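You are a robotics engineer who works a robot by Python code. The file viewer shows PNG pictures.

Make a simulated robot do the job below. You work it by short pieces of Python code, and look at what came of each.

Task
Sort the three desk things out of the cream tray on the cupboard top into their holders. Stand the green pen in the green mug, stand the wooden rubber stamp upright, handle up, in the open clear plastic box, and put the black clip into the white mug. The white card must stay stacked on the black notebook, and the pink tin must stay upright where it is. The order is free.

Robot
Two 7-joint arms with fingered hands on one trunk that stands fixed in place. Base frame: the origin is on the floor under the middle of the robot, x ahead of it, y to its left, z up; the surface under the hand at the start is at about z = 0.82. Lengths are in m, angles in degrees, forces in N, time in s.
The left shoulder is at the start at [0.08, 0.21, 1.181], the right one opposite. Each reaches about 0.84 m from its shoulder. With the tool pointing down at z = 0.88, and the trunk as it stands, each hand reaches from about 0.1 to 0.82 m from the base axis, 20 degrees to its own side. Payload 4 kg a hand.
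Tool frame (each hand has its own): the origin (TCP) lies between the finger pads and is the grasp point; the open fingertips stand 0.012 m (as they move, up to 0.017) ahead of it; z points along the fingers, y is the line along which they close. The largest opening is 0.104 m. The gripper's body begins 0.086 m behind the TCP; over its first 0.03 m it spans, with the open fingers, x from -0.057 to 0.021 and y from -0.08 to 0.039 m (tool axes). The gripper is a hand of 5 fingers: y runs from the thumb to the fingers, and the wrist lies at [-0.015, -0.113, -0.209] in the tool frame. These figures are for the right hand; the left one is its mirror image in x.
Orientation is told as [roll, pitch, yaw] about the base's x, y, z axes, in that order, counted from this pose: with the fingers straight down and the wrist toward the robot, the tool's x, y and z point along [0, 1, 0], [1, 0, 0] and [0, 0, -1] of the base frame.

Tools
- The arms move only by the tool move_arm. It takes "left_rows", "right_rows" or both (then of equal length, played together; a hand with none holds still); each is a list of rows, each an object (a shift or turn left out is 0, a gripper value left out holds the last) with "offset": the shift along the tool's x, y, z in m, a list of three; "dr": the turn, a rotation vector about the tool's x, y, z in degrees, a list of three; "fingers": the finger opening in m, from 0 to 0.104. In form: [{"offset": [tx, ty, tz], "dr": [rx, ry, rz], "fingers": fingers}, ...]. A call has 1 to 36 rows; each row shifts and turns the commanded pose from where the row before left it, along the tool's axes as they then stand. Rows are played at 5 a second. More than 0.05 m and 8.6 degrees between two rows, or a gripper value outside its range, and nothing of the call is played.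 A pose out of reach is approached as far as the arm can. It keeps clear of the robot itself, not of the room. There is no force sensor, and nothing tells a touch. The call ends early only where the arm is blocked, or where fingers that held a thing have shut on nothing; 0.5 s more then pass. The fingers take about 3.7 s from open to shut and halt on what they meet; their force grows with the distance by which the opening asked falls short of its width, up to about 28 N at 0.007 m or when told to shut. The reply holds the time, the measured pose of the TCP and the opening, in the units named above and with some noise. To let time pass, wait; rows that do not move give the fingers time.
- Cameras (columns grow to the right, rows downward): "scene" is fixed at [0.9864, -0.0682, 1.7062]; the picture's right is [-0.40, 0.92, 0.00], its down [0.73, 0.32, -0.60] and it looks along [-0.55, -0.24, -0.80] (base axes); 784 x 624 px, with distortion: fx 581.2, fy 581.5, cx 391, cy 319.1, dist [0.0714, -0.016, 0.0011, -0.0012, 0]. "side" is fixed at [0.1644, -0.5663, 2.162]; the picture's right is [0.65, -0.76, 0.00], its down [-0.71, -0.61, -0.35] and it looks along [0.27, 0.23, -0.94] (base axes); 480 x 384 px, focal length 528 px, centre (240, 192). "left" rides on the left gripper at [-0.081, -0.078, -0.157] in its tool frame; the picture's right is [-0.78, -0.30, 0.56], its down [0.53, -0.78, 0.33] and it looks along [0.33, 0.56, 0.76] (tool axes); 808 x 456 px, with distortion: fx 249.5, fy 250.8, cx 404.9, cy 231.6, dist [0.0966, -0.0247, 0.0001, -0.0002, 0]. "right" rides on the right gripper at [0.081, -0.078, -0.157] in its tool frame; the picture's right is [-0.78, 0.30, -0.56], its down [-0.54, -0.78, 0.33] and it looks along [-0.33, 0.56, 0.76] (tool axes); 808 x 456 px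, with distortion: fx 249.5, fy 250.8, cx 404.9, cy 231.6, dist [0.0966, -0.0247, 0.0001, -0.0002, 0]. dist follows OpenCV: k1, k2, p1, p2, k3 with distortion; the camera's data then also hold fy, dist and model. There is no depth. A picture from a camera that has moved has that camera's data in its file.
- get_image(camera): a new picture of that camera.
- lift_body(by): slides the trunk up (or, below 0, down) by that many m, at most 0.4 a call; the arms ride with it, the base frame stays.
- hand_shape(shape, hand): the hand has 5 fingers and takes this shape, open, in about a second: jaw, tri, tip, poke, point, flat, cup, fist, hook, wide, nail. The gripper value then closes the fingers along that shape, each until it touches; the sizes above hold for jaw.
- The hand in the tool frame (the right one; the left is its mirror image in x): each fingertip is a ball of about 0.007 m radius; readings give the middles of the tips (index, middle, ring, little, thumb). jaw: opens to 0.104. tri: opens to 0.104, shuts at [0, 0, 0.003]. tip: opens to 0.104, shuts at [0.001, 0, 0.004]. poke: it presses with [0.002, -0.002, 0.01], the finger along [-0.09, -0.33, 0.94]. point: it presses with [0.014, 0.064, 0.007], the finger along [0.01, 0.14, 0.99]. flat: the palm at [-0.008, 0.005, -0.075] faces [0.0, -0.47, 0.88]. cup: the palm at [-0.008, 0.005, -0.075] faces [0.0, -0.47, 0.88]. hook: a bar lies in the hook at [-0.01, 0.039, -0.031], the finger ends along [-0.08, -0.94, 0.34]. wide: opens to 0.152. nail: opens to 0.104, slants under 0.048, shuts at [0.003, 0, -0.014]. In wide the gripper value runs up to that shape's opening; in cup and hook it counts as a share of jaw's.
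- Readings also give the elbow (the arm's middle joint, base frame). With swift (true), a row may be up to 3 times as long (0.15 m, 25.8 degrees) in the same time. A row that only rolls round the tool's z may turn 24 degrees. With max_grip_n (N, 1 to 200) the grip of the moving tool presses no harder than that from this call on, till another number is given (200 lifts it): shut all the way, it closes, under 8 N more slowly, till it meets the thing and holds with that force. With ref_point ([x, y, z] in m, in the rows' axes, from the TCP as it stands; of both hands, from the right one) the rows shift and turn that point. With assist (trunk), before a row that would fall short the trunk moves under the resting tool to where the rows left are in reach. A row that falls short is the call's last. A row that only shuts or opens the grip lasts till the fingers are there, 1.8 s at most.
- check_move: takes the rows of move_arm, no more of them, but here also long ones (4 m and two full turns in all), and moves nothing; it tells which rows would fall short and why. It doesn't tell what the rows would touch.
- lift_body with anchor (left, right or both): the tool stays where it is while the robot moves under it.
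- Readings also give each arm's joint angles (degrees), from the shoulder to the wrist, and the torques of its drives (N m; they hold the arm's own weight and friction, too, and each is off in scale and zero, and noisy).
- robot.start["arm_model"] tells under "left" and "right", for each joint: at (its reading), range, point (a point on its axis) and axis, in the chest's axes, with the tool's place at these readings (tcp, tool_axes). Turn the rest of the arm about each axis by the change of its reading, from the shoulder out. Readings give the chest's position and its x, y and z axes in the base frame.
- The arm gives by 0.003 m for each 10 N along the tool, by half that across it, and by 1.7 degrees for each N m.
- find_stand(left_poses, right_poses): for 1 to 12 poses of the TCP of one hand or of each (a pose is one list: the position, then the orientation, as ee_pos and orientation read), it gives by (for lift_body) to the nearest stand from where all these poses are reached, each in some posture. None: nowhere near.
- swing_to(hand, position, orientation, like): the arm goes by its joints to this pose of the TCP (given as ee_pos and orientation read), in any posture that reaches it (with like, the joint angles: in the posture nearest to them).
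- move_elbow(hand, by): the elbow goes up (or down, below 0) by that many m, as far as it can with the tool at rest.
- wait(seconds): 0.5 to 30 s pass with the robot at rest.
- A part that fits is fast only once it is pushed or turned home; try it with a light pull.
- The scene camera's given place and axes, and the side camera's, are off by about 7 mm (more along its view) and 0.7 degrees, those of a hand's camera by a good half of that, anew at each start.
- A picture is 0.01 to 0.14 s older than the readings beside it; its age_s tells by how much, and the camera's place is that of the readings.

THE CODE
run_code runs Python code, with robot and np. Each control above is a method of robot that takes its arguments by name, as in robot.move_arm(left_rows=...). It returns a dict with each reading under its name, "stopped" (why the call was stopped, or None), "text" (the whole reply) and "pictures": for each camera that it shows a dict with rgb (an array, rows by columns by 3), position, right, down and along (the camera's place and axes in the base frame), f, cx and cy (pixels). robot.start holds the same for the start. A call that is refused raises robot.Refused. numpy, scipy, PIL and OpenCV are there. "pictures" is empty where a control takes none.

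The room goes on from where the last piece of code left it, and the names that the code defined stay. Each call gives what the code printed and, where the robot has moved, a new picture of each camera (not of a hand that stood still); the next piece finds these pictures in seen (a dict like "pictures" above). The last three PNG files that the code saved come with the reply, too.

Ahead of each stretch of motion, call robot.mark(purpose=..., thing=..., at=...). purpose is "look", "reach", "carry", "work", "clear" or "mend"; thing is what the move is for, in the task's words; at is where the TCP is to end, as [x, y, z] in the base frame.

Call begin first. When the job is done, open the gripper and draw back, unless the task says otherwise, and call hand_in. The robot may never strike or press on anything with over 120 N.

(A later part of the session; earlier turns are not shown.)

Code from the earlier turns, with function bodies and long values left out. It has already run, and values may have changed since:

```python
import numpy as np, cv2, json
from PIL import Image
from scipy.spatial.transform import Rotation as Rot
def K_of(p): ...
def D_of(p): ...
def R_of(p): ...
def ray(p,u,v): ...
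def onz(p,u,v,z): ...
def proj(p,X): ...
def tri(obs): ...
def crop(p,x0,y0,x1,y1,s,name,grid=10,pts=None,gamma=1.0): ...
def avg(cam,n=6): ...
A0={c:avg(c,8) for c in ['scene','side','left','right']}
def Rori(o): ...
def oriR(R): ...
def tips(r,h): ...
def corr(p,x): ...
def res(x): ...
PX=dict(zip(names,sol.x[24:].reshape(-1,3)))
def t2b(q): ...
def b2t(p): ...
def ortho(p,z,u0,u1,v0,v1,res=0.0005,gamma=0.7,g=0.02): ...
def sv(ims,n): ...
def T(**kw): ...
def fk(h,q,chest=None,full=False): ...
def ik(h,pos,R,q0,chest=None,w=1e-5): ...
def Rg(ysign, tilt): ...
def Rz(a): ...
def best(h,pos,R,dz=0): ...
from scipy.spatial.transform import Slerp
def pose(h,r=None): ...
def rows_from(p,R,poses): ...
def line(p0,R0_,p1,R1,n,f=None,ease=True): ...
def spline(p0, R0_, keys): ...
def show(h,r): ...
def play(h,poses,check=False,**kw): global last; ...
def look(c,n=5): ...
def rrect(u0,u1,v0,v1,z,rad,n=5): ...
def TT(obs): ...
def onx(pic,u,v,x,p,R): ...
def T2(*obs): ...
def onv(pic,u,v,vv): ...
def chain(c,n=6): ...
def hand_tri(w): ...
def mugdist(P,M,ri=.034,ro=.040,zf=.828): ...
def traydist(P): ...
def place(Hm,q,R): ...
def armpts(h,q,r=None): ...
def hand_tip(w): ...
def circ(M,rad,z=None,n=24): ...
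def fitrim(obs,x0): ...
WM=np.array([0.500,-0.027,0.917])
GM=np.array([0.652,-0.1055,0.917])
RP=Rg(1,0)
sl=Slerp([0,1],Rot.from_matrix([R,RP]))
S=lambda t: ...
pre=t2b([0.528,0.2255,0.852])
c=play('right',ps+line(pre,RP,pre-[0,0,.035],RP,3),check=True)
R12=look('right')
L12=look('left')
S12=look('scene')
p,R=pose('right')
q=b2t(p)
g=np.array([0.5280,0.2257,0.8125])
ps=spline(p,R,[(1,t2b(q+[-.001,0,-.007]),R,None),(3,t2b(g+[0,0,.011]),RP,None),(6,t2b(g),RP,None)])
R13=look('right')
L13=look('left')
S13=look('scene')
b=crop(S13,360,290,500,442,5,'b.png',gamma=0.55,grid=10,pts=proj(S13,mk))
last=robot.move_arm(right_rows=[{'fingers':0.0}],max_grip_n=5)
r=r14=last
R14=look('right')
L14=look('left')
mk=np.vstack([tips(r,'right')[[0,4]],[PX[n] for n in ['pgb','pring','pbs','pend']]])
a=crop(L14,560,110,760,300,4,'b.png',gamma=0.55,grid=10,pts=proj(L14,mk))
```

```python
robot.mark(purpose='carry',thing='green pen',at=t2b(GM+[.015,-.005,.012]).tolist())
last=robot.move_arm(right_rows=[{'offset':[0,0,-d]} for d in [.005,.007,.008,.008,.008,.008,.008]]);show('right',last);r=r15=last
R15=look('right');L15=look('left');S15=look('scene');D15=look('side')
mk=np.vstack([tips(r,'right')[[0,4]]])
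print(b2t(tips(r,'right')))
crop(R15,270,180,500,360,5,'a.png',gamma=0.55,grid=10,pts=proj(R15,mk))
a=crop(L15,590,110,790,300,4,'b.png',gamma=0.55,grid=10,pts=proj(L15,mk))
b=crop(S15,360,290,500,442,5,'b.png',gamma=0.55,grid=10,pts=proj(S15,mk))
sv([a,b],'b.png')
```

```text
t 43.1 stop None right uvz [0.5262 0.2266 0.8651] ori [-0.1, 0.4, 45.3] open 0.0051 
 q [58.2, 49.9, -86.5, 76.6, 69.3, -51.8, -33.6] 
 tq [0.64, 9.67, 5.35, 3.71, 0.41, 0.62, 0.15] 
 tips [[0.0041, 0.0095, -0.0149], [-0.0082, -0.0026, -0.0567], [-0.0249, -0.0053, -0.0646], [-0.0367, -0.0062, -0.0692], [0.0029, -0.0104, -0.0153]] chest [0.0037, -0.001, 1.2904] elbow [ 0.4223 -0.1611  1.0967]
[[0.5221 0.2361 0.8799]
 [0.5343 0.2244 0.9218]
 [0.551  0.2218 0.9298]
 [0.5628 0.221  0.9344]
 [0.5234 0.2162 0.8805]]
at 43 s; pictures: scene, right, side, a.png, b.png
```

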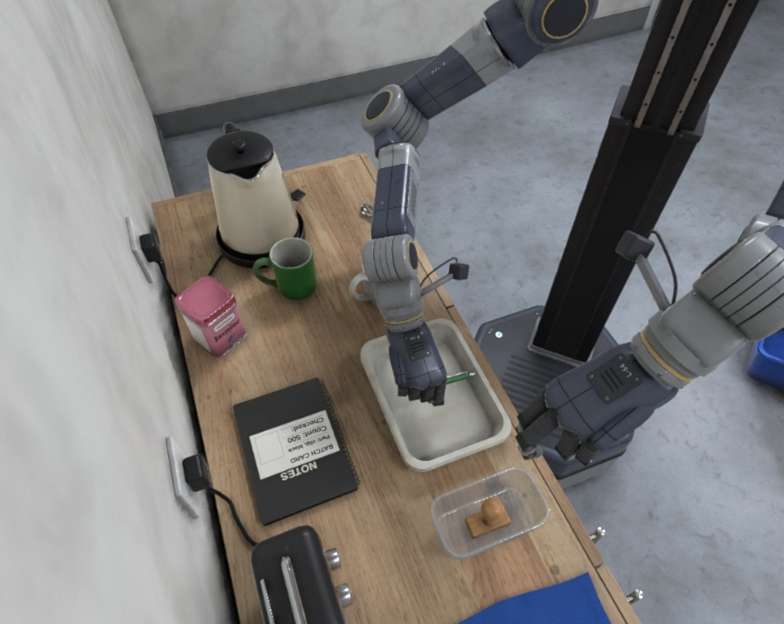

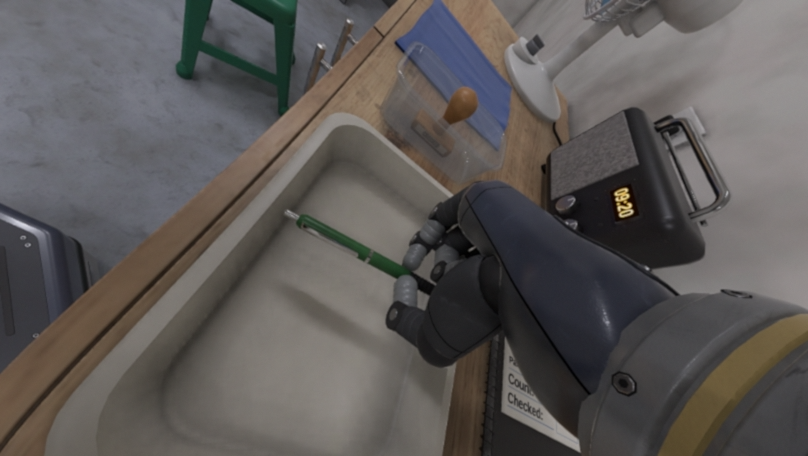

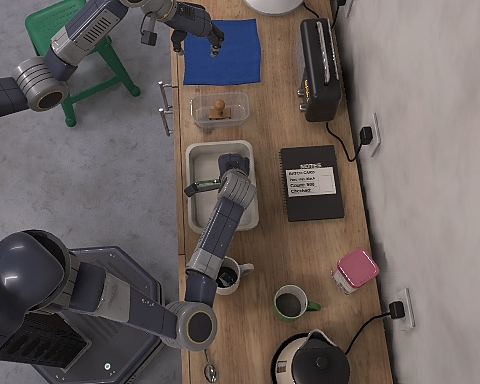

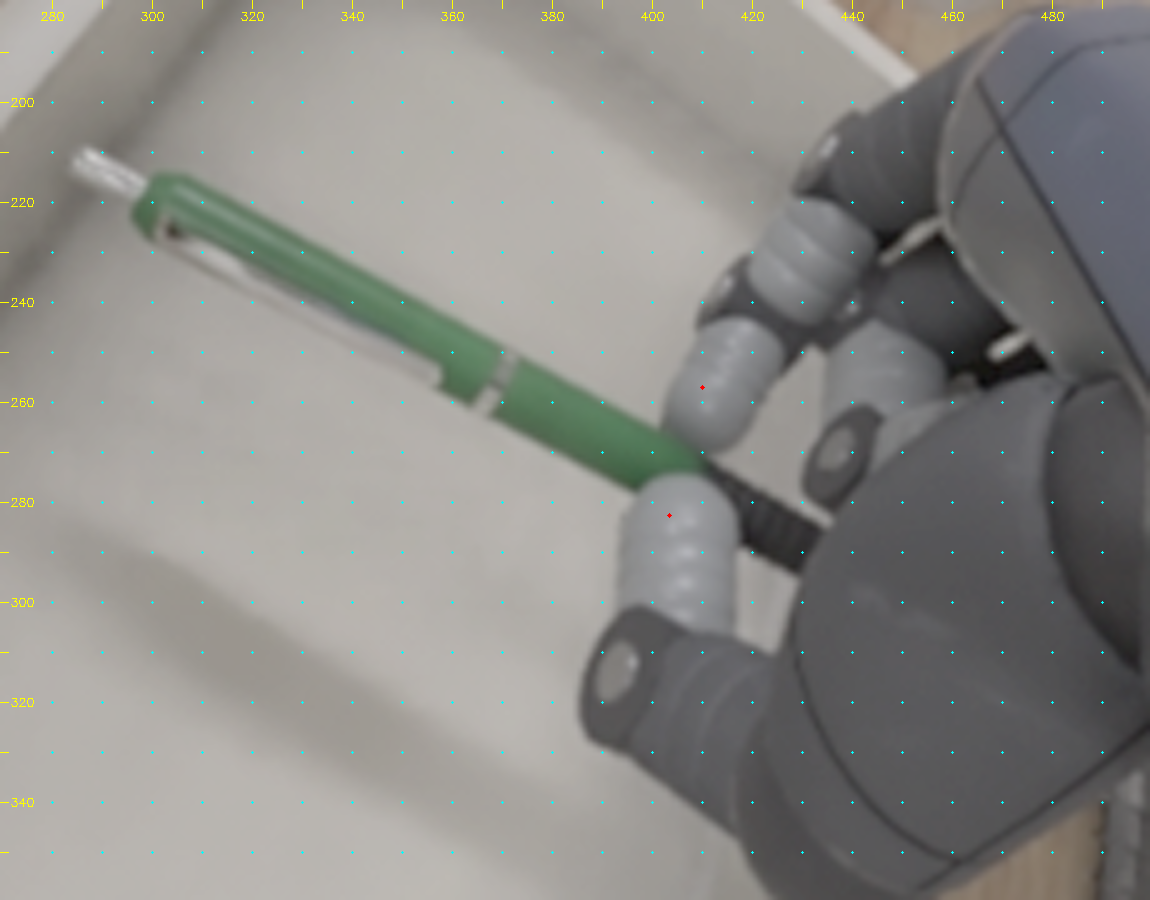

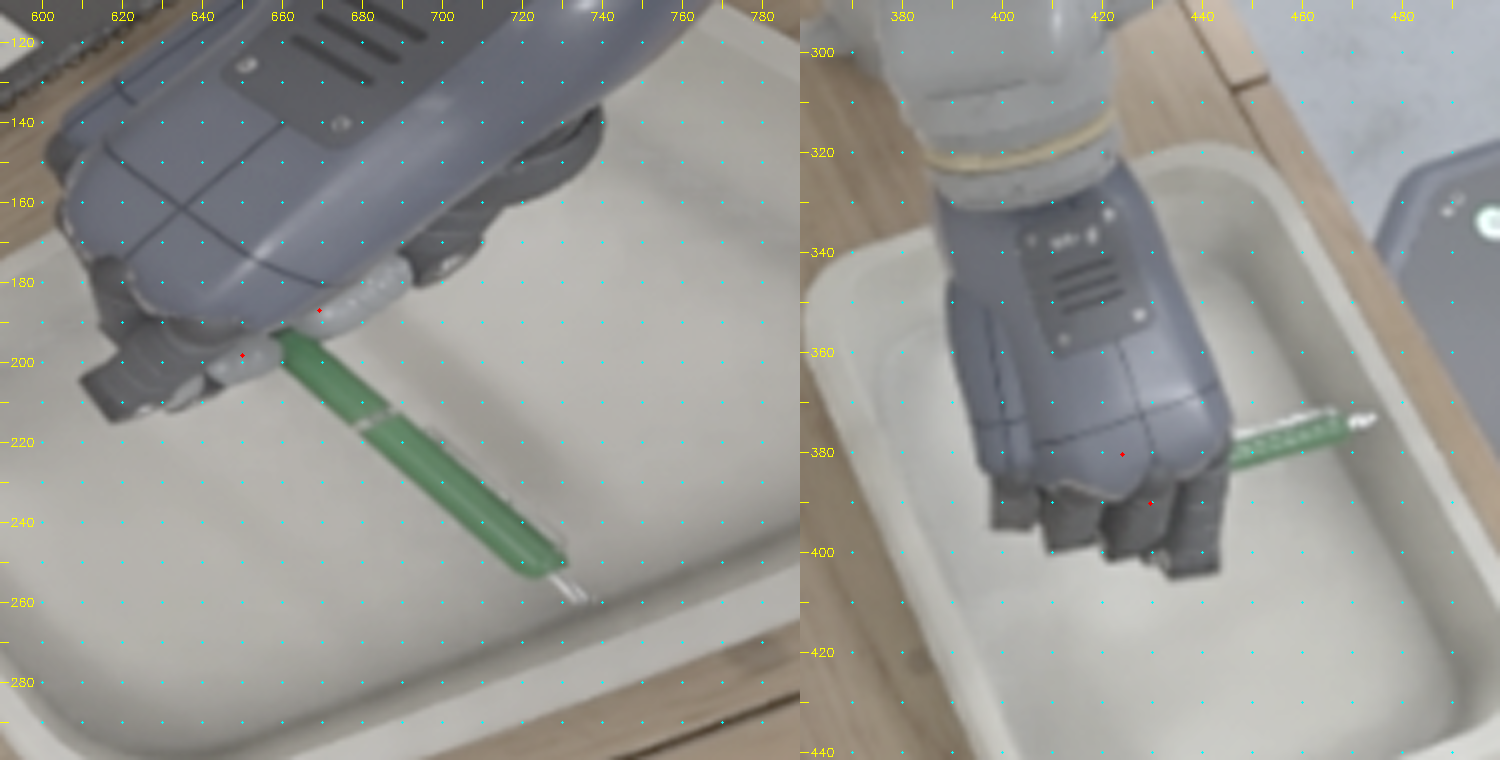

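```python
p,R=pose('right')
Xb,e1=tri([(R15,285,211),(L15,736.5,260),(S15,474.5,373)]);Xr,e2=tri([(R15,368.5,256.3),(L15,683,214)]);Xe,e3=tri([(R15,300.5,219),(L15,727,252.5),(S15,469,374)])
tb,tr_,te=[R.T@(X-p) for X in (Xb,Xr,Xe)];print(tb,e1,tr_,e2,te,e3,np.linalg.norm(tb-tr_))
pinch=np.array([.0035,-.0005,-.0135]);dp=(tb-pinch);print(np.linalg.norm(dp));dp/=np.linalg.norm(dp);print(dp,np.degrees(np.arctan2(dp[2],dp[0])),np.degrees(np.arcsin(dp[1])))
pen=np.array([tb-dp*a for a in np.linspace(0,.142,30)])
def hand_nail(w):
    H=hand_tip(w);t=w/2+.007
    a=chain([[.003,t,-.015,.0075],[.005,t+.015,-.019,.0085],[.008,t+.03,-.035,.0095],[.011,.025,-.072,.012],[.008,-.02,-.13,.014]])
    b=chain([[.003,-t,-.016,.008],[.003,-t-.02,-.024,.010],[.003,-t-.025,-.055,.015],[0,-.035,-.10,.02]])
    H[:24]=a;H[42:60]=b;return H
Hn=hand_nail(.02)
def ketdist(P): # kettle as a cylinder up to z 1.06
    return np.hypot(np.maximum(np.hypot(P[:,0]-.688,P[:,1]+.252)-.08,0),np.maximum(P[:,2]-1.06,0))
for psi in [0,-15,-30,-60,-75]:
  for be in [60,66,72]:
    Rm=Rz(psi)@Rg(1,be)
    for dz in [0.010,0.014]:
        bb=None
        for du in np.arange(-.02,.03,.002):
          for dv in np.arange(-.03,.02,.002):
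            q=GM+[du,dv,dz]-b2t(Rm@pinch)
            PP=place(pen,q,Rm);PH=place(Hn,q,Rm)
            c1=np.min(mugdist(PH,GM)-Hn[:,3]);c2=np.min(.028-np.hypot(*(PP[:20]-GM)[:,:2].T))
            if bb is None or min(c1,c2)>bb[0]: bb=(min(c1,c2),c1,c2,du,dv,PP[0,2],np.min(mugdist(PH,WM+[0,0,.005],ri=0)-Hn[:,3]),np.min(ketdist(PH)-Hn[:,3]),ketdist(PP).min())
        print(psi,be,dz,np.round(bb,4))
```

```text
[ 0.0911 -0.0013  0.002 ] [0.0022, 0.0015, 0.0008] [ 0.0314 -0.0021 -0.0048] [0.0016, 0.0016] [ 0.0814 -0.0014  0.0005] [0.0024, 0.0021, 0.0008] 0.060113020321551094
0.08893833350802252
[ 0.9847 -0.0087  0.1743] 10.037487657507315 -0.49874385023899626
0 60 0.01 [ 0.0046  0.0046  0.0046  0.008  -0.006   0.8434  0.0723  0.0203  0.0613]
0 60 0.014 [ 0.0085  0.0085  0.0094  0.014  -0.008   0.8474  0.0794  0.0163  0.059 ]
0 66 0.01 [ 0.004   0.004   0.0058  0.002  -0.01    0.8407  0.0656  0.019   0.0586]
0 66 0.014 [ 0.008   0.008   0.0092  0.006  -0.01    0.8447  0.0699  0.0175  0.058 ]
0 72 0.01 [ 0.0032  0.0032  0.0044  0.006  -0.022   0.8389  0.0723  0.0066  0.047 ]
0 72 0.014 [ 0.007   0.007   0.0072  0.01   -0.018   0.8429  0.0732  0.0087  0.0503]
-15 60 0.01 [ 0.0046  0.0046  0.0083  0.01   -0.01    0.8434  0.0577  0.0225  0.0525]
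-15 60 0.014 [ 0.0083  0.0083  0.0098  0.012  -0.012   0.8474  0.06    0.0199  0.0504]
-15 66 0.01 [ 0.004   0.004   0.0103  0.004  -0.01    0.8407  0.0554  0.0253  0.055 ]
-15 66 0.014 [ 0.008   0.008   0.0114  0.006  -0.012   0.8447  0.0597  0.0227  0.0528]
-15 72 0.01 [0.0034 0.0034 0.0036 0.016  0.018  0.8389 0.0291 0.0474 0.0835]
-15 72 0.014 [0.0071 0.0071 0.0072 0.01   0.018  0.8429 0.0297 0.0492 0.0841]
-30 60 0.01 [ 0.0047  0.0047  0.0049  0.004  -0.01    0.8434  0.0141  0.0337  0.0489]
-30 60 0.014 [ 0.0084  0.0084  0.0093  0.008  -0.014   0.8474  0.0178  0.0283  0.0444]
-30 66 0.01 [ 0.004   0.004   0.0129  0.004  -0.012   0.8407  0.0149  0.0324  0.0502]
-30 66 0.014 [ 0.008   0.008   0.0089 -0.     -0.012   0.8447  0.0161  0.0344  0.0508]
-30 72 0.01 [ 0.0035  0.0035  0.0038  0.016   0.018   0.8389 -0.0166  0.0555  0.0818]
-30 72 0.014 [ 0.007   0.007   0.008   0.014   0.014   0.8429 -0.0123  0.0524  0.078 ]
-60 60 0.01 [ 0.0046  0.0046  0.0069 -0.     -0.012   0.8434 -0.0154  0.0498  0.042 ]
-60 60 0.014 [ 0.0085  0.0085  0.0093 -0.     -0.016   0.8474 -0.0114  0.0461  0.0381]
-60 66 0.01 [ 0.004   0.004   0.0078 -0.006  -0.008   0.8407 -0.0324  0.056   0.0524]
-60 66 0.014 [ 0.008   0.008   0.0131 -0.002  -0.014   0.8447 -0.0284  0.0489  0.0456]
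-60 72 0.01 [ 0.0035  0.0035  0.0042  0.022   0.008   0.8389 -0.0251  0.0628  0.0687]
-60 72 0.014 [ 0.0071  0.0071  0.0074  0.02    0.004   0.8429 -0.0294  0.0594  0.0649]
-75 60 0.01 [ 0.0048  0.0048  0.0051 -0.004  -0.01    0.8434 -0.0047  0.051   0.0441]
-75 60 0.014 [ 0.0084  0.0084  0.0098 -0.004  -0.016   0.8474 -0.0062  0.0451  0.0384]
-75 66 0.01 [ 0.004   0.004   0.0118 -0.006  -0.01    0.8407 -0.0085  0.0563  0.05  ]
-75 66 0.014 [ 0.008   0.008   0.013  -0.006  -0.012   0.8447 -0.0102  0.0543  0.0481]
-75 72 0.01 [0.0035 0.0035 0.0037 0.024  0.002  0.8389 0.0185 0.0611 0.0618]
-75 72 0.014 [0.0071 0.0071 0.0078 0.02   0.     0.8429 0.0142 0.06   0.0602]
at 43 s; pictures: none, as the robot has not moved
```

```python
p,R=pose('right');q=b2t(p)
RG=Rz(-15)@Rg(1,64);GT=GM+[.005,-.005,.0125]-b2t(RG@pinch)
sl=Slerp([0,1],Rot.from_matrix([R,RG]));S=lambda t:sl(t).as_matrix()
keys=[(1,t2b(q+[0,0,.008]),S(.005),None),(4,t2b([.538,.205,.925]),S(.12),None),(10,t2b([.60,.075,1.015]),S(.58),None),(15,t2b(GT+[-.008,.025,.108]),S(.93),None),(18,t2b(GT+[0,0,.095]),RG,None)]
ps=spline(p,R,keys)
for P,RR,f in ps:
    PH=place(Hn,b2t(P),RR);PP=place(pen,b2t(P),RR)
    print(np.round([np.min(mugdist(PH,WM,ri=0)-Hn[:,3]),np.min(ketdist(PH)-Hn[:,3]),mugdist(PP,WM,ri=0).min(),mugdist(PP,GM).min(),traydist(PP).min()],3),PP[0])
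c=play('right',ps+line(ps[-1][0],RG,t2b(GT),RG,5),check=True)
```

```text
[0.144 0.267 0.213 0.301 0.015] [0.4352 0.2249 0.8704]
[0.152 0.269 0.21  0.298 0.026] [0.4372 0.2224 0.881 ]
[0.154 0.268 0.202 0.289 0.041] [0.442  0.215  0.8963]
[0.15  0.266 0.192 0.28  0.057] [0.448  0.2057 0.9108]
[0.144 0.267 0.181 0.27  0.069] [0.4564 0.194  0.9202]
[0.136 0.264 0.166 0.257 0.083] [0.4677 0.1772 0.9307]
[0.13  0.258 0.146 0.242 0.096] [0.4812 0.1566 0.941 ]
[0.125 0.25  0.125 0.226 0.096] [0.4964 0.1331 0.9499]
[0.124 0.239 0.103 0.206 0.099] [0.5126 0.1079 0.9561]
[0.123 0.224 0.084 0.183 0.105] [0.5289 0.0823 0.9584]
[0.124 0.191 0.066 0.152 0.117] [0.5467 0.0511 0.959 ]
[0.13  0.15  0.057 0.114 0.14 ] [0.5669 0.0129 0.9594]
[0.129 0.11  0.063 0.075 0.169] [ 0.5872 -0.0259  0.9591]
[0.123 0.075 0.081 0.048 0.198] [ 0.6052 -0.0589  0.9579]
[0.116 0.054 0.098 0.038 0.217] [ 0.6187 -0.0798  0.9552]
[0.114 0.042 0.107 0.036 0.227] [ 0.6248 -0.0919  0.9524]
[0.11  0.033 0.114 0.032 0.234] [ 0.6299 -0.1012  0.9467]
[0.102 0.029 0.116 0.027 0.236] [ 0.6332 -0.1049  0.939 ]
rows 23 max step 0.042 5.02
every row is in reach
right fingertips at the last pose, as now bent (base frame): [[0.393, -0.537, 0.929], [0.366, -0.514, 0.959], [0.365, -0.516, 0.977], [0.364, -0.517, 0.989], [0.375, -0.547, 0.93]]
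at 43 s; pictures: scene, side
```

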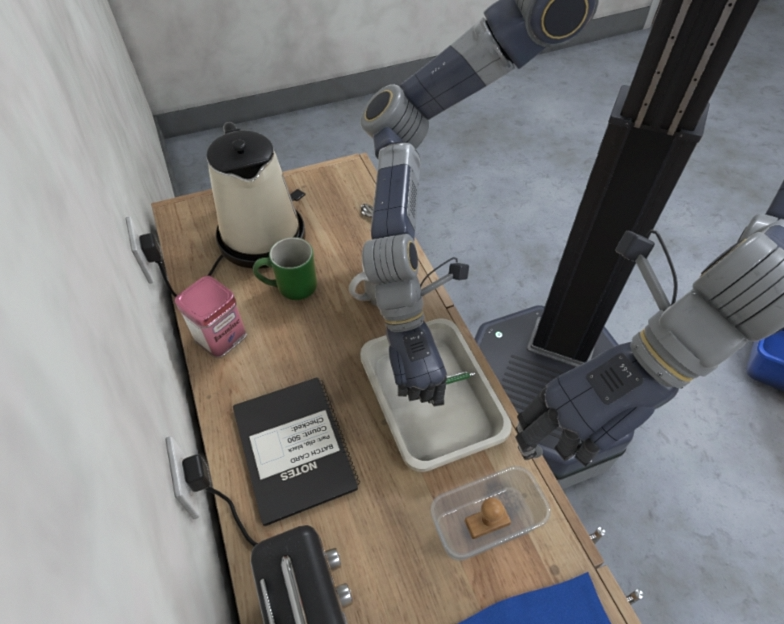

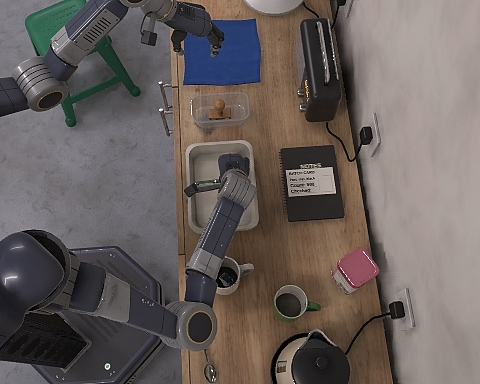

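```python
keys=[(1,t2b(q+[0,0,.008]),S(.005),None),(4,t2b([.538,.205,.925]),S(.12),None),(10,t2b([.60,.075,1.015]),S(.58),None),(16,t2b(GT+[-.008,.025,.108]),S(.93),None),(19,t2b(GT+[0,0,.095]),RG,None)]
r=play('right',spline(p,R,keys));r16=r
R16=look('right');S16=look('scene');D16=look('side')
p,R=pose('right');mk=np.vstack([p+pen[[0,-1]]@R.T,t2b(circ(GM,.0375)),tips(r,'right')[[0,4]]])
a=crop(R16,200,140,500,360,4,'a.png',gamma=0.6,grid=10,pts=proj(R16,mk))
a=crop(S16,240,170,360,300,6,'b.png',gamma=0.6,grid=10,pts=proj(S16,mk))
b=crop(D16,245,262,325,340,10,'b.png',gamma=0.6,grid=10,pts=proj(D16,mk))
sv([a,b],'b.png')
```

```text
rows 19 max step 0.0348 5.02
t 47.4 stop None right uvz [ 0.6683 -0.1148  1.0221] ori [-63.9, 0.2, 29.8] open 0.0051 
 q [107.0, 94.5, -133.6, 109.2, -50.0, -30.6, 68.0] 
 tq [0.5, 9.49, 4.92, 0.26, -0.33, -0.93, 0.12] 
 tips [[0.0046, 0.0085, -0.0139], [-0.0082, -0.0026, -0.0567], [-0.0249, -0.0053, -0.0646], [-0.0367, -0.0062, -0.0692], [0.0022, -0.0122, -0.0161]] chest [0.0028, -0.002, 1.2908] elbow [ 0.3306 -0.3608  1.3275]
at 47 s; pictures: scene, right, side, a.png, b.png
```

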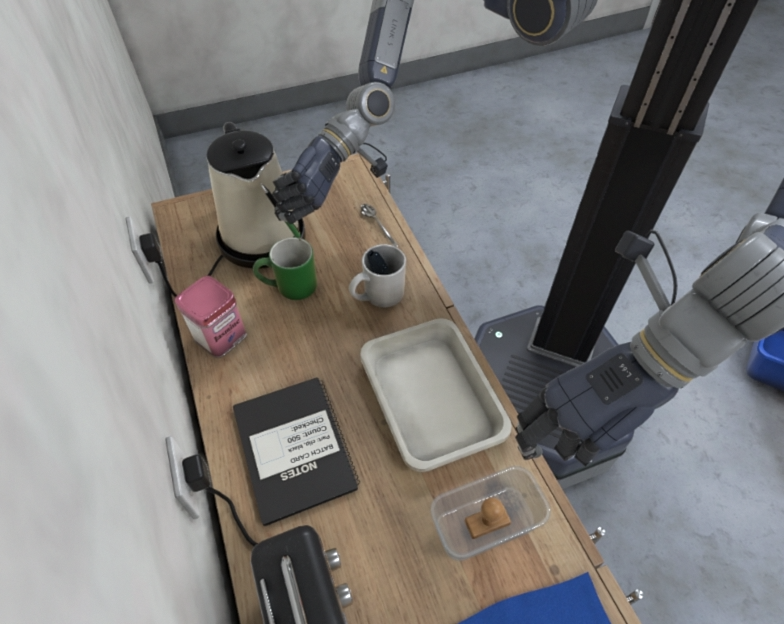

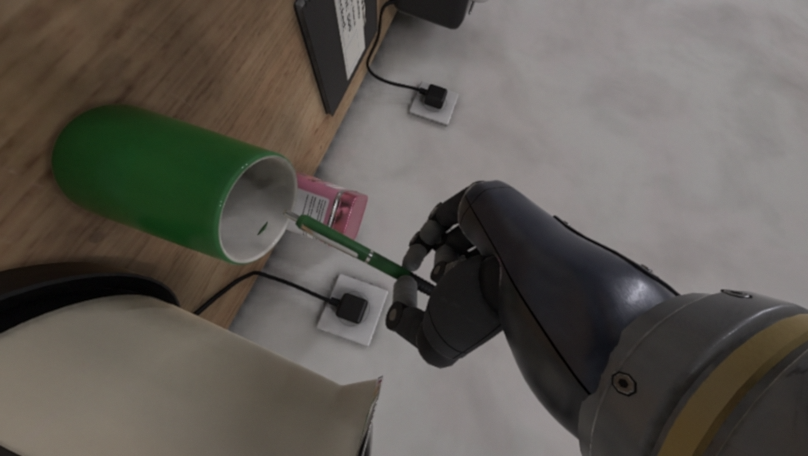

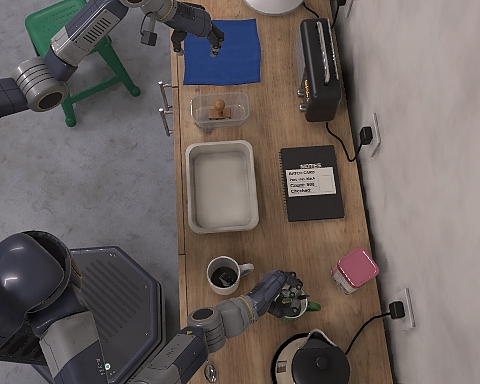

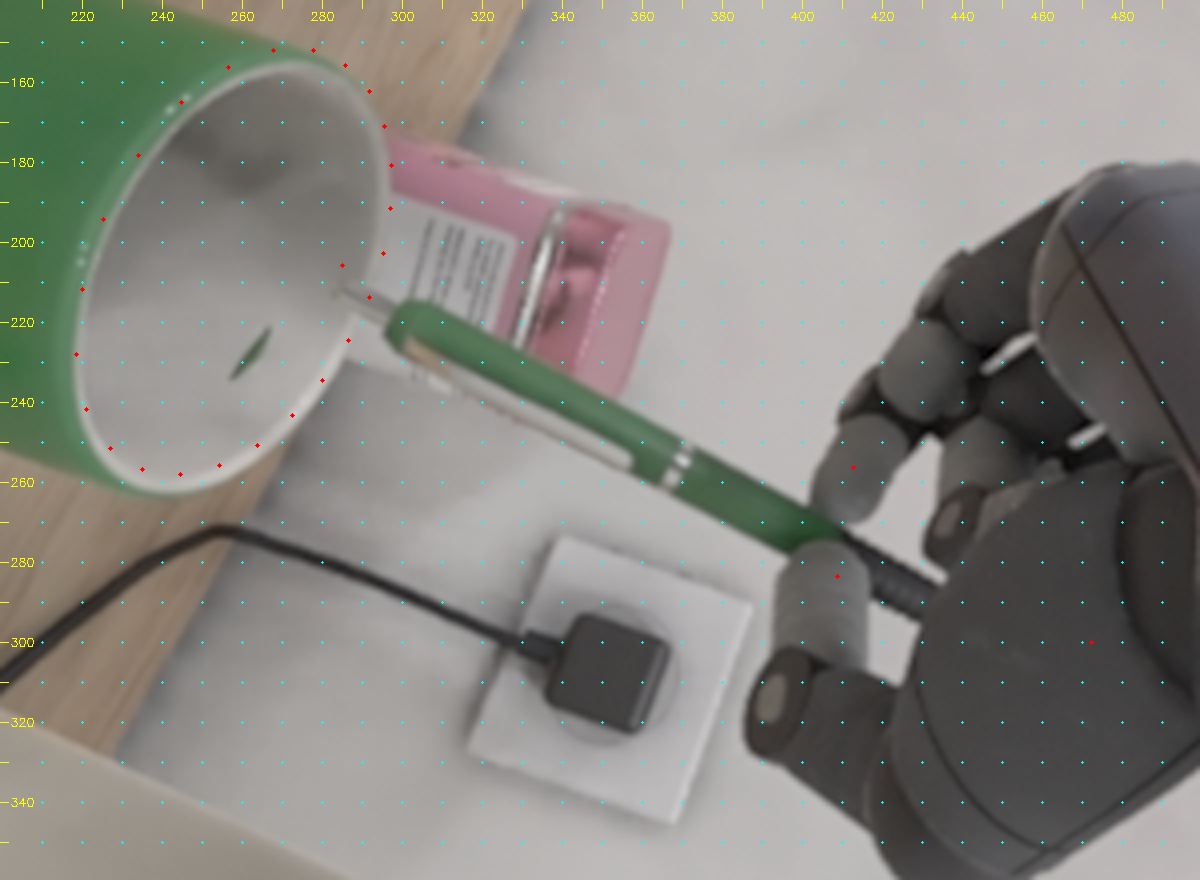

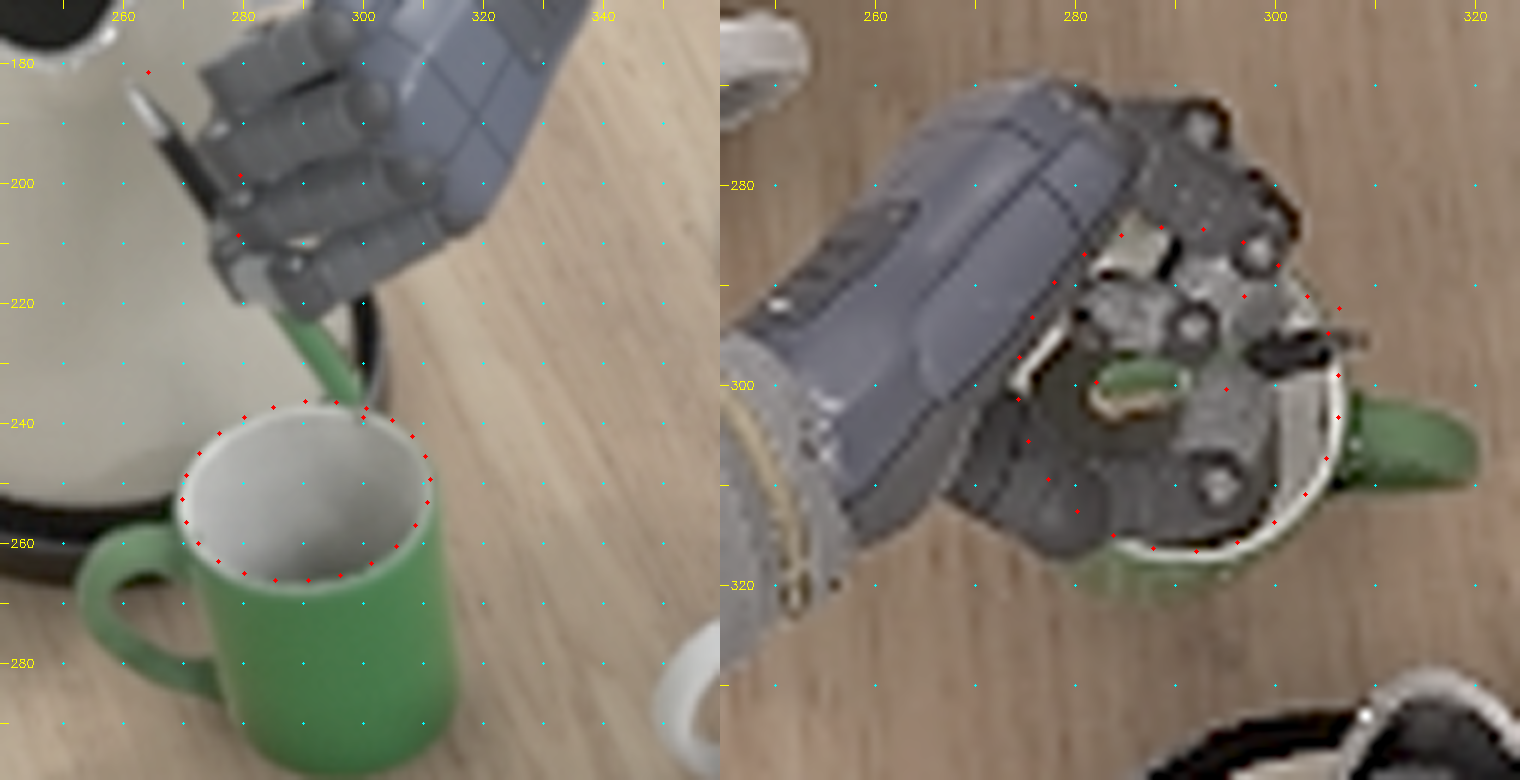

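```python
GT2=GT+[.003,0,-.001]
ps=line(*pose('right'),t2b(GT2),RG,8)
c=play('right',ps,check=True);assert 'every row' in c['text']
r=play('right',ps);r17=r
R17=look('right');S17=look('scene');D17=look('side')
p,R=pose('right');mk=np.vstack([p+pen[[0,-1]]@R.T,t2b(circ(GM,.0375)),tips(r,'right')[[0,4]]])
print(b2t(mk[:2]),np.min(mugdist(place(Hn,b2t(p),R),GM)-Hn[:,3]))
a=crop(R17,240,140,540,390,4,'a.png',gamma=0.6,grid=10,pts=proj(R17,mk))
a=crop(S17,240,170,360,300,6,'b.png',gamma=0.6,grid=10,pts=proj(S17,mk))
b=crop(D17,245,262,325,340,10,'b.png',gamma=0.6,grid=10,pts=proj(D17,mk))
sv([a,b],'b.png')
```

```text
rows 8 max step 0.0157 0.05
every row is in reach
right fingertips at the last pose, as now bent (base frame): [[0.396, -0.541, 0.927], [0.37, -0.517, 0.957], [0.369, -0.519, 0.975], [0.368, -0.52, 0.987], [0.379, -0.55, 0.929]]
rows 8 max step 0.0157 0.05
t 49.5 stop None right uvz [ 0.6751 -0.1144  0.9249] ori [-63.9, -0.4, 29.7] open 0.0051 
 q [105.1, 77.0, -138.3, 94.3, -65.4, -32.4, 72.8] 
 tq [-0.27, 9.28, 4.9, 1.22, -0.21, -0.79, 0.15] 
 tips [[0.0046, 0.0085, -0.0139], [-0.0082, -0.0026, -0.0567], [-0.0249, -0.0053, -0.0646], [-0.0367, -0.0062, -0.0692], [0.0022, -0.0122, -0.0161]] chest [0.0028, -0.0019, 1.2913] elbow [ 0.3428 -0.3533  1.2379]
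[[ 0.638  -0.105   0.8422]
 [ 0.676  -0.1151  0.9787]] 0.004148336576672816
at 49 s; pictures: scene, right, side, a.png, b.png
```

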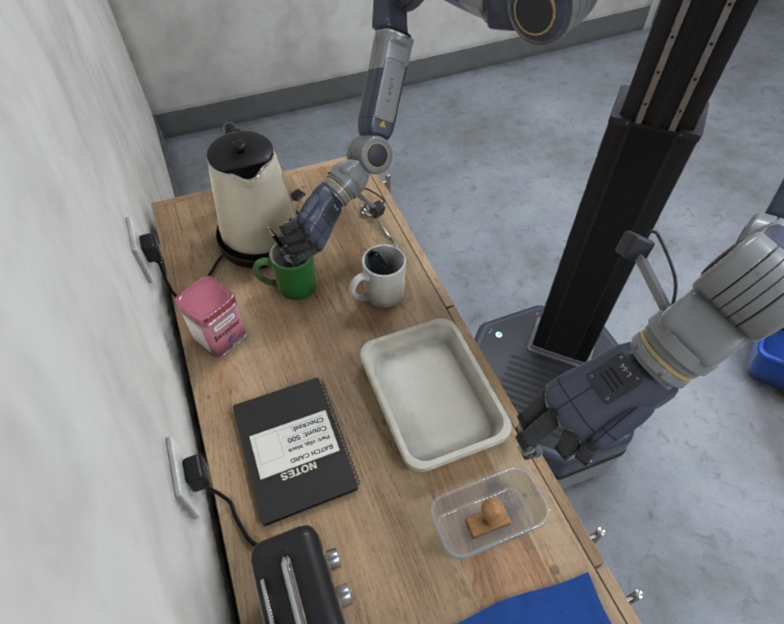

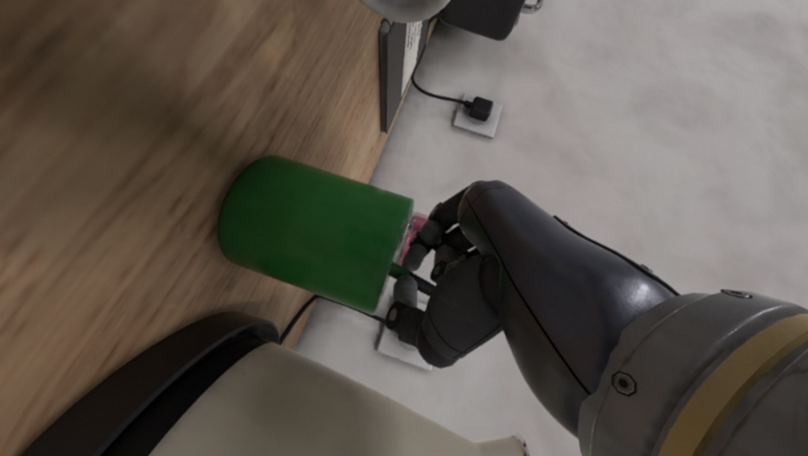

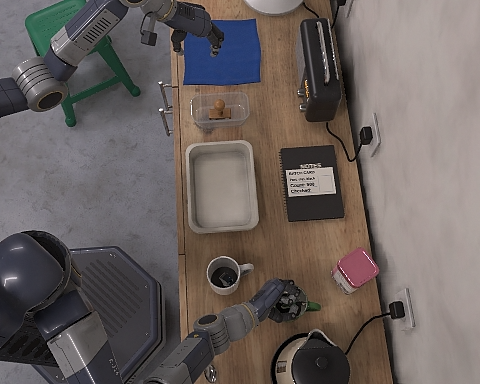

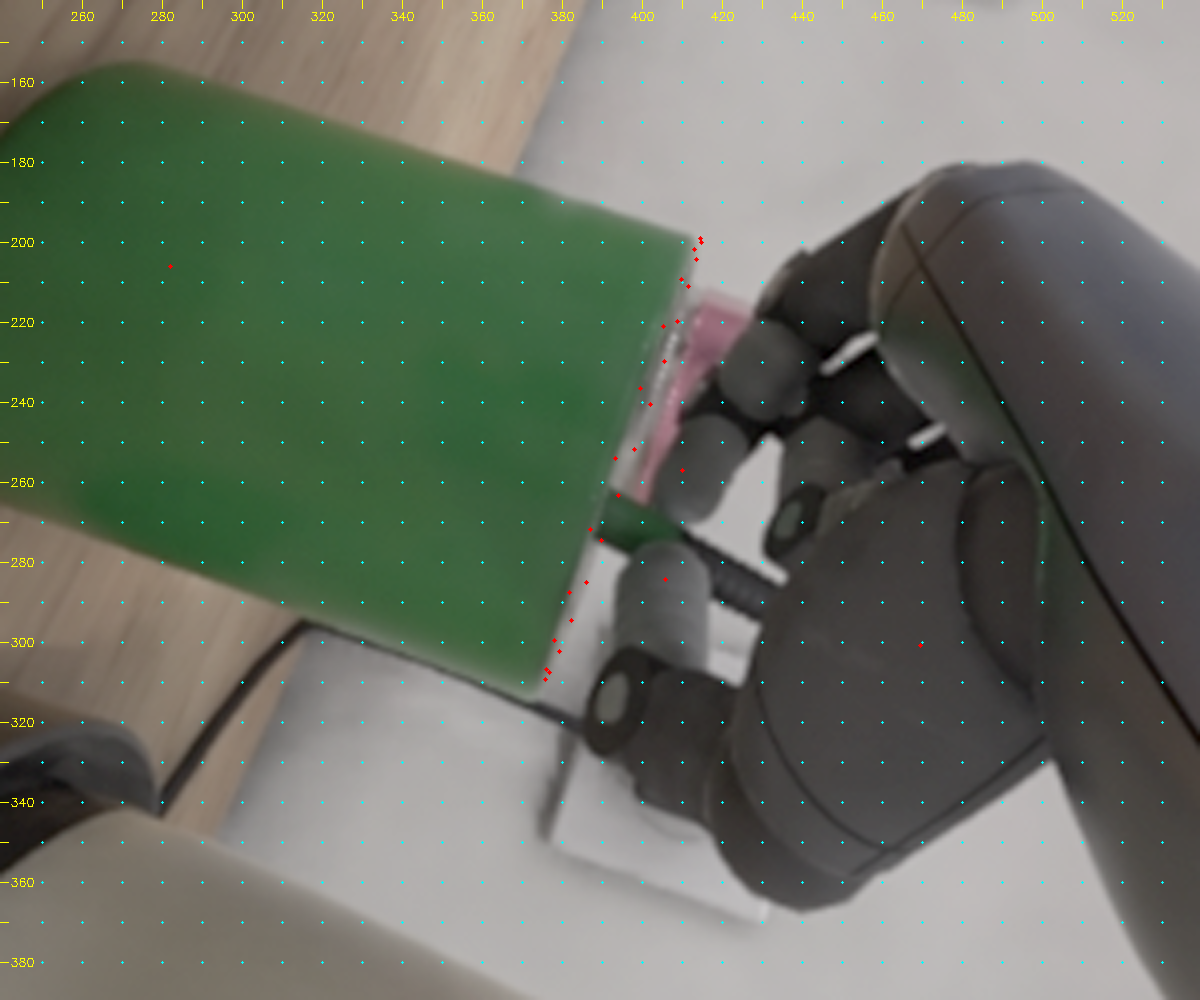

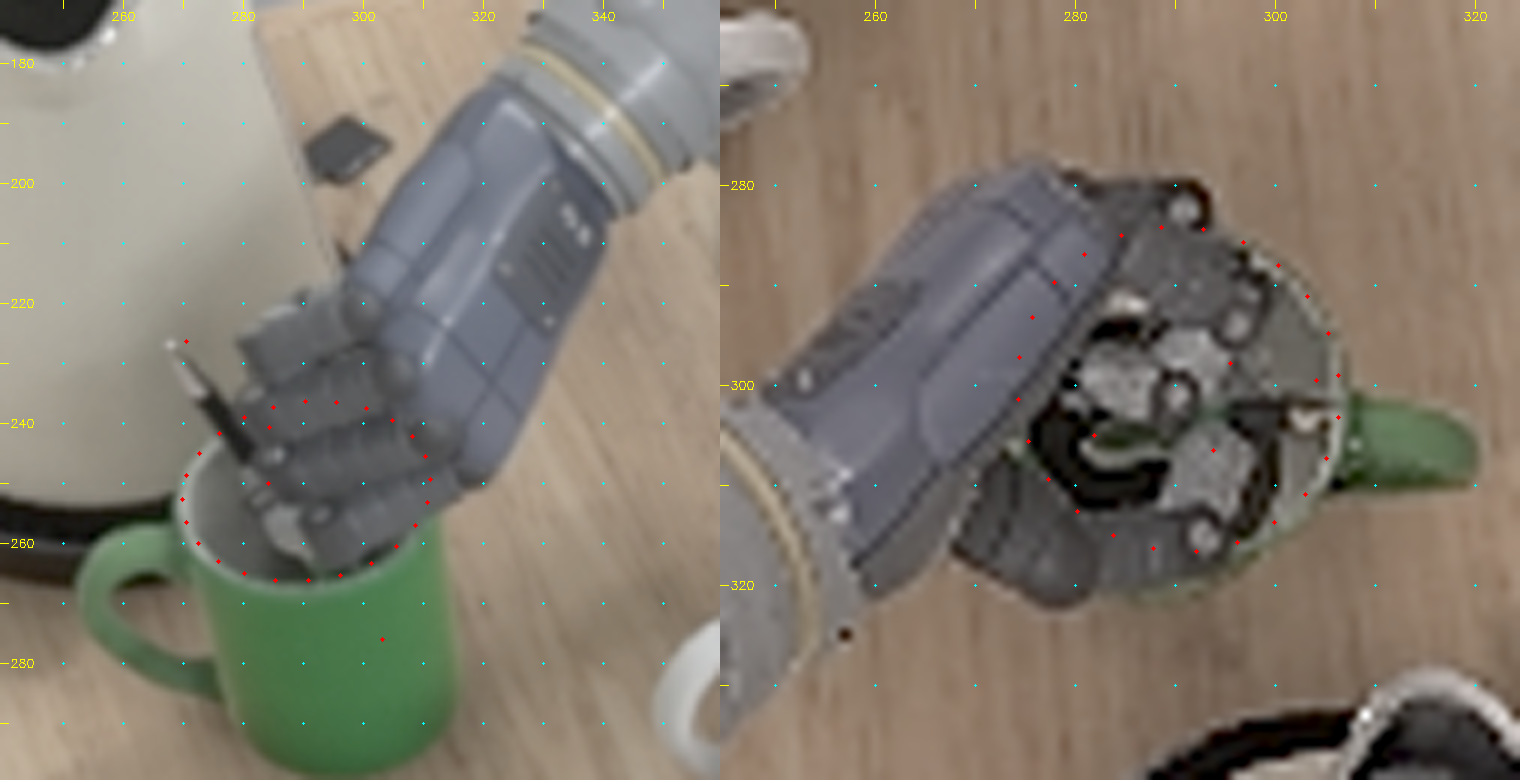

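```python
p,R=pose('right');q=b2t(p)
RE=Rz(-20)@Rg(1,48);E=np.array([0.585,-0.06,1.05])
sl=Slerp([0,1],Rot.from_matrix([R,RE]));S=lambda t:sl(t).as_matrix()
ps=[(p,R,0.022),(p,R,0.022)]+spline(p,R,[(1,t2b(q+[-.004,.001,.005]),R,.024),(3,t2b(q+[-.028,.007,.028]),S(.05),.028),(7,t2b(E+[.004,-.003,-.007]),S(.92),.06),(8,t2b(E),RE,.06)])
c=play('right',ps,check=True);assert 'every row' in c['text']
robot.mark(purpose='clear',thing='green pen',at=t2b(E).tolist())
r=play('right',ps)
S18=look('scene',8);D18=look('side',8);R18=look('right');L18=look('left')
a=crop(A0['scene'],165,190,425,370,3,'a.png',gamma=0.8,grid=20);b=crop(S18,165,190,425,370,3,'a.png',gamma=0.8,grid=20);sv([a,b],'a.png')
d=np.abs(S18['rgb'].astype(int)-A0['scene']['rgb']).max(2);Image.fromarray(np.clip(d*4,0,255).astype(np.uint8)).save('b.png')
a=crop(S18,415,450,565,570,5,'c.png',gamma=0.8,grid=0);b=crop(L18,440,225,570,345,5,'c.png',gamma=0.8,grid=0);sv([a,b],'c.png')
```

```text
rows 10 max step 0.0349 3.6
right hand would fall short: row 9 (row 9: the arm would meet the robot's body; short by 0.019 m and 3.0 degrees; another posture of the arm reaches the last pose; with assist the robot looks for a place from which the rows are in reach)
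right fingertips at the last pose, as now bent (base frame): [[0.373, -0.439, 1.056], [0.352, -0.422, 1.094], [0.353, -0.429, 1.111], [0.354, -0.432, 1.122], [0.354, -0.448, 1.057]]
Traceback (most recent call last):
  File "code43", line 6, in <module>
    c=play('right',ps,check=True);assert 'every row' in c['text']
                                         ^^^^^^^^^^^^^^^^^^^^^^^^
AssertionError
at 49 s; pictures: scene, side
```

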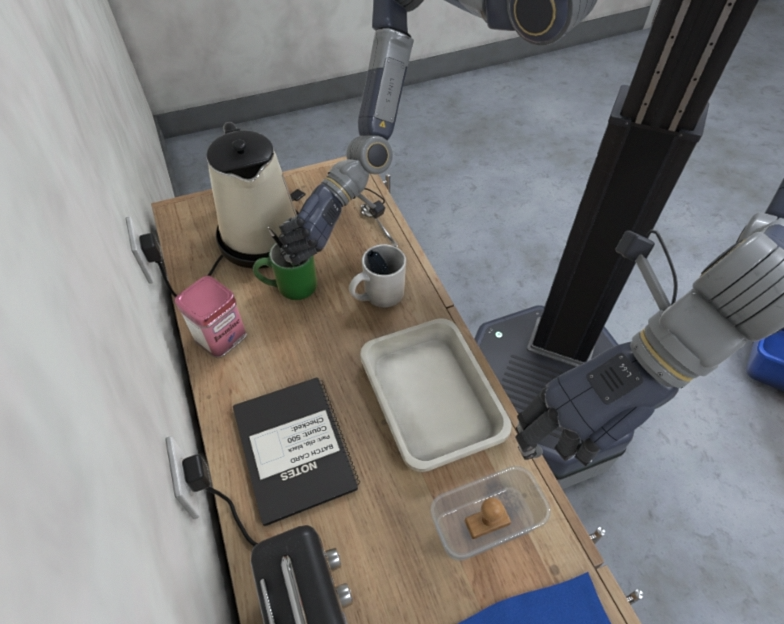

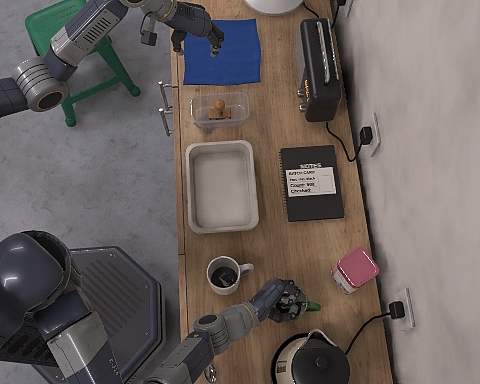

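```python
p,R=pose('right');q=b2t(p)
RE=Rz(-22)@Rg(1,46);E=np.array([0.615,-0.01,1.04])
sl=Slerp([0,1],Rot.from_matrix([R,RE]));S=lambda t:sl(t).as_matrix()
ps=[(p,R,0.022),(p,R,0.022)]+spline(p,R,[(1,t2b(q+[-.004,.001,.005]),R,.024),(3,t2b(q+[-.026,.008,.028]),S(.05),.028),(8,t2b(E+[.002,-.008,-.006]),S(.93),.06),(9,t2b(E),RE,.06)])
c=play('right',ps,check=True);assert 'every row' in c['text']
robot.mark(purpose='clear',thing='green pen',at=t2b(E).tolist())
r=play('right',ps)
S18=look('scene',8);D18=look('side',8);R18=look('right');L18=look('left')
a=crop(A0['scene'],165,190,425,370,3,'a.png',gamma=0.8,grid=20);b=crop(S18,165,190,425,370,3,'a.png',gamma=0.8,grid=20);sv([a,b],'a.png')
d=np.abs(S18['rgb'].astype(int)-A0['scene']['rgb']).max(2);Image.fromarray(np.clip(d*4,0,255).astype(np.uint8)).save('b.png')
a=crop(S18,415,450,565,570,5,'c.png',gamma=0.8,grid=0);b=crop(L18,440,225,570,345,5,'c.png',gamma=0.8,grid=0);sv([a,b],'c.png')
```

```text
rows 11 max step 0.0302 3.36
right hand would fall short: row 10 (row 10: the arm would meet the robot's body; short by 0.006 m and 1.0 degrees; another posture of the arm reaches the last pose; with assist the robot looks for a place from which the rows are in reach)
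right fingertips at the last pose, as now bent (base frame): [[0.43, -0.425, 1.046], [0.411, -0.409, 1.085], [0.412, -0.416, 1.102], [0.412, -0.42, 1.113], [0.411, -0.433, 1.048]]
Traceback (most recent call last):
  File "code44", line 6, in <module>
    c=play('right',ps,check=True);assert 'every row' in c['text']
                                         ^^^^^^^^^^^^^^^^^^^^^^^^
AssertionError
at 49 s; pictures: scene, side
```

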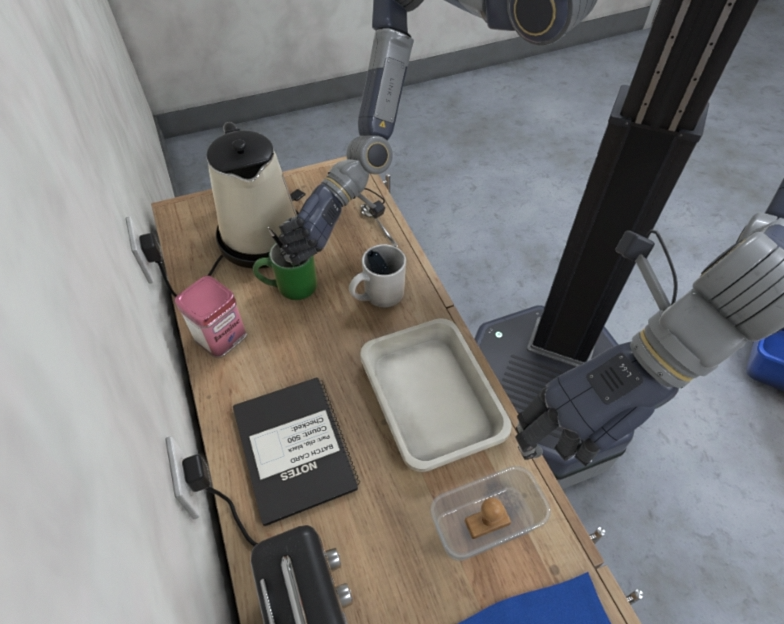

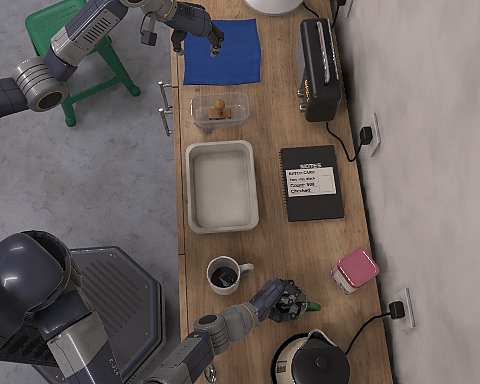

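```python
p,R=pose('right');q=b2t(p)
opts=[]
for psi,be,E in [(-12,45,[.64,.01,1.03]),(-8,35,[.62,.04,1.02]),(-15,55,[.645,.0,1.03]),(-30,50,[.645,.0,1.04]),(-10,30,[.63,.02,1.03])]:
    RE=Rz(psi)@Rg(1,be);E=np.array(E)
    sl=Slerp([0,1],Rot.from_matrix([R,RE]));S=lambda t:sl(t).as_matrix()
    ps=[(p,R,0.022),(p,R,0.022)]+spline(p,R,[(1,t2b(q+[-.004,.001,.005]),R,.024),(3,t2b(q+[-.024,.008,.028]),S(.05),.028),(5,t2b(q+[-.028,.03,.065]),S(.3),.04),(9,t2b(E+[.001,-.008,-.003]),S(.93),.06),(10,t2b(E),RE,.06)])
    c=play('right',ps,check=True);opts.append((E,ps,'every row' in c['text']))
```

```text
rows 12 max step 0.0277 3.02
right hand would fall short: row 11 (row 11: the arm would meet the robot's body; short by 0.008 m and 1.0 degrees; another posture of the arm reaches the last pose; with assist the robot looks for a place from which the rows are in reach)
right fingertips at the last pose, as now bent (base frame): [[0.459, -0.429, 1.037], [0.438, -0.416, 1.075], [0.44, -0.423, 1.092], [0.441, -0.427, 1.104], [0.442, -0.44, 1.038]]
rows 12 max step 0.0373 4.7
right hand would fall short: row 10 (row 10: the arm would meet the robot's body; short by 0.024 m and 3.0 degrees; another posture of the arm reaches the last pose; with assist the robot looks for a place from which the rows are in reach)
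right fingertips at the last pose, as now bent (base frame): [[0.466, -0.395, 1.028], [0.448, -0.389, 1.071], [0.452, -0.398, 1.086], [0.455, -0.404, 1.096], [0.45, -0.407, 1.03]]
rows 12 max step 0.0246 1.4
every row is in reach
right fingertips at the last pose, as now bent (base frame): [[0.456, -0.438, 1.034], [0.432, -0.419, 1.069], [0.432, -0.424, 1.087], [0.433, -0.426, 1.099], [0.438, -0.448, 1.036]]
rows 12 max step 0.0262 3.18
every row is in reach
right fingertips at the last pose, as now bent (base frame): [[0.46, -0.439, 1.045], [0.443, -0.418, 1.082], [0.442, -0.424, 1.1], [0.442, -0.427, 1.111], [0.44, -0.444, 1.047]]
rows 12 max step 0.0311 5.41
right hand would fall short: row 10 (row 10: the arm would meet the robot's body; short by 0.029 m and 5.0 degrees; another posture of the arm reaches the last pose; with assist the robot looks for a place from which the rows are in reach)
right fingertips at the last pose, as now bent (base frame): [[0.46, -0.416, 1.04], [0.444, -0.414, 1.083], [0.449, -0.424, 1.098], [0.453, -0.43, 1.107], [0.444, -0.428, 1.041]]
at 49 s; pictures: scene, side
```

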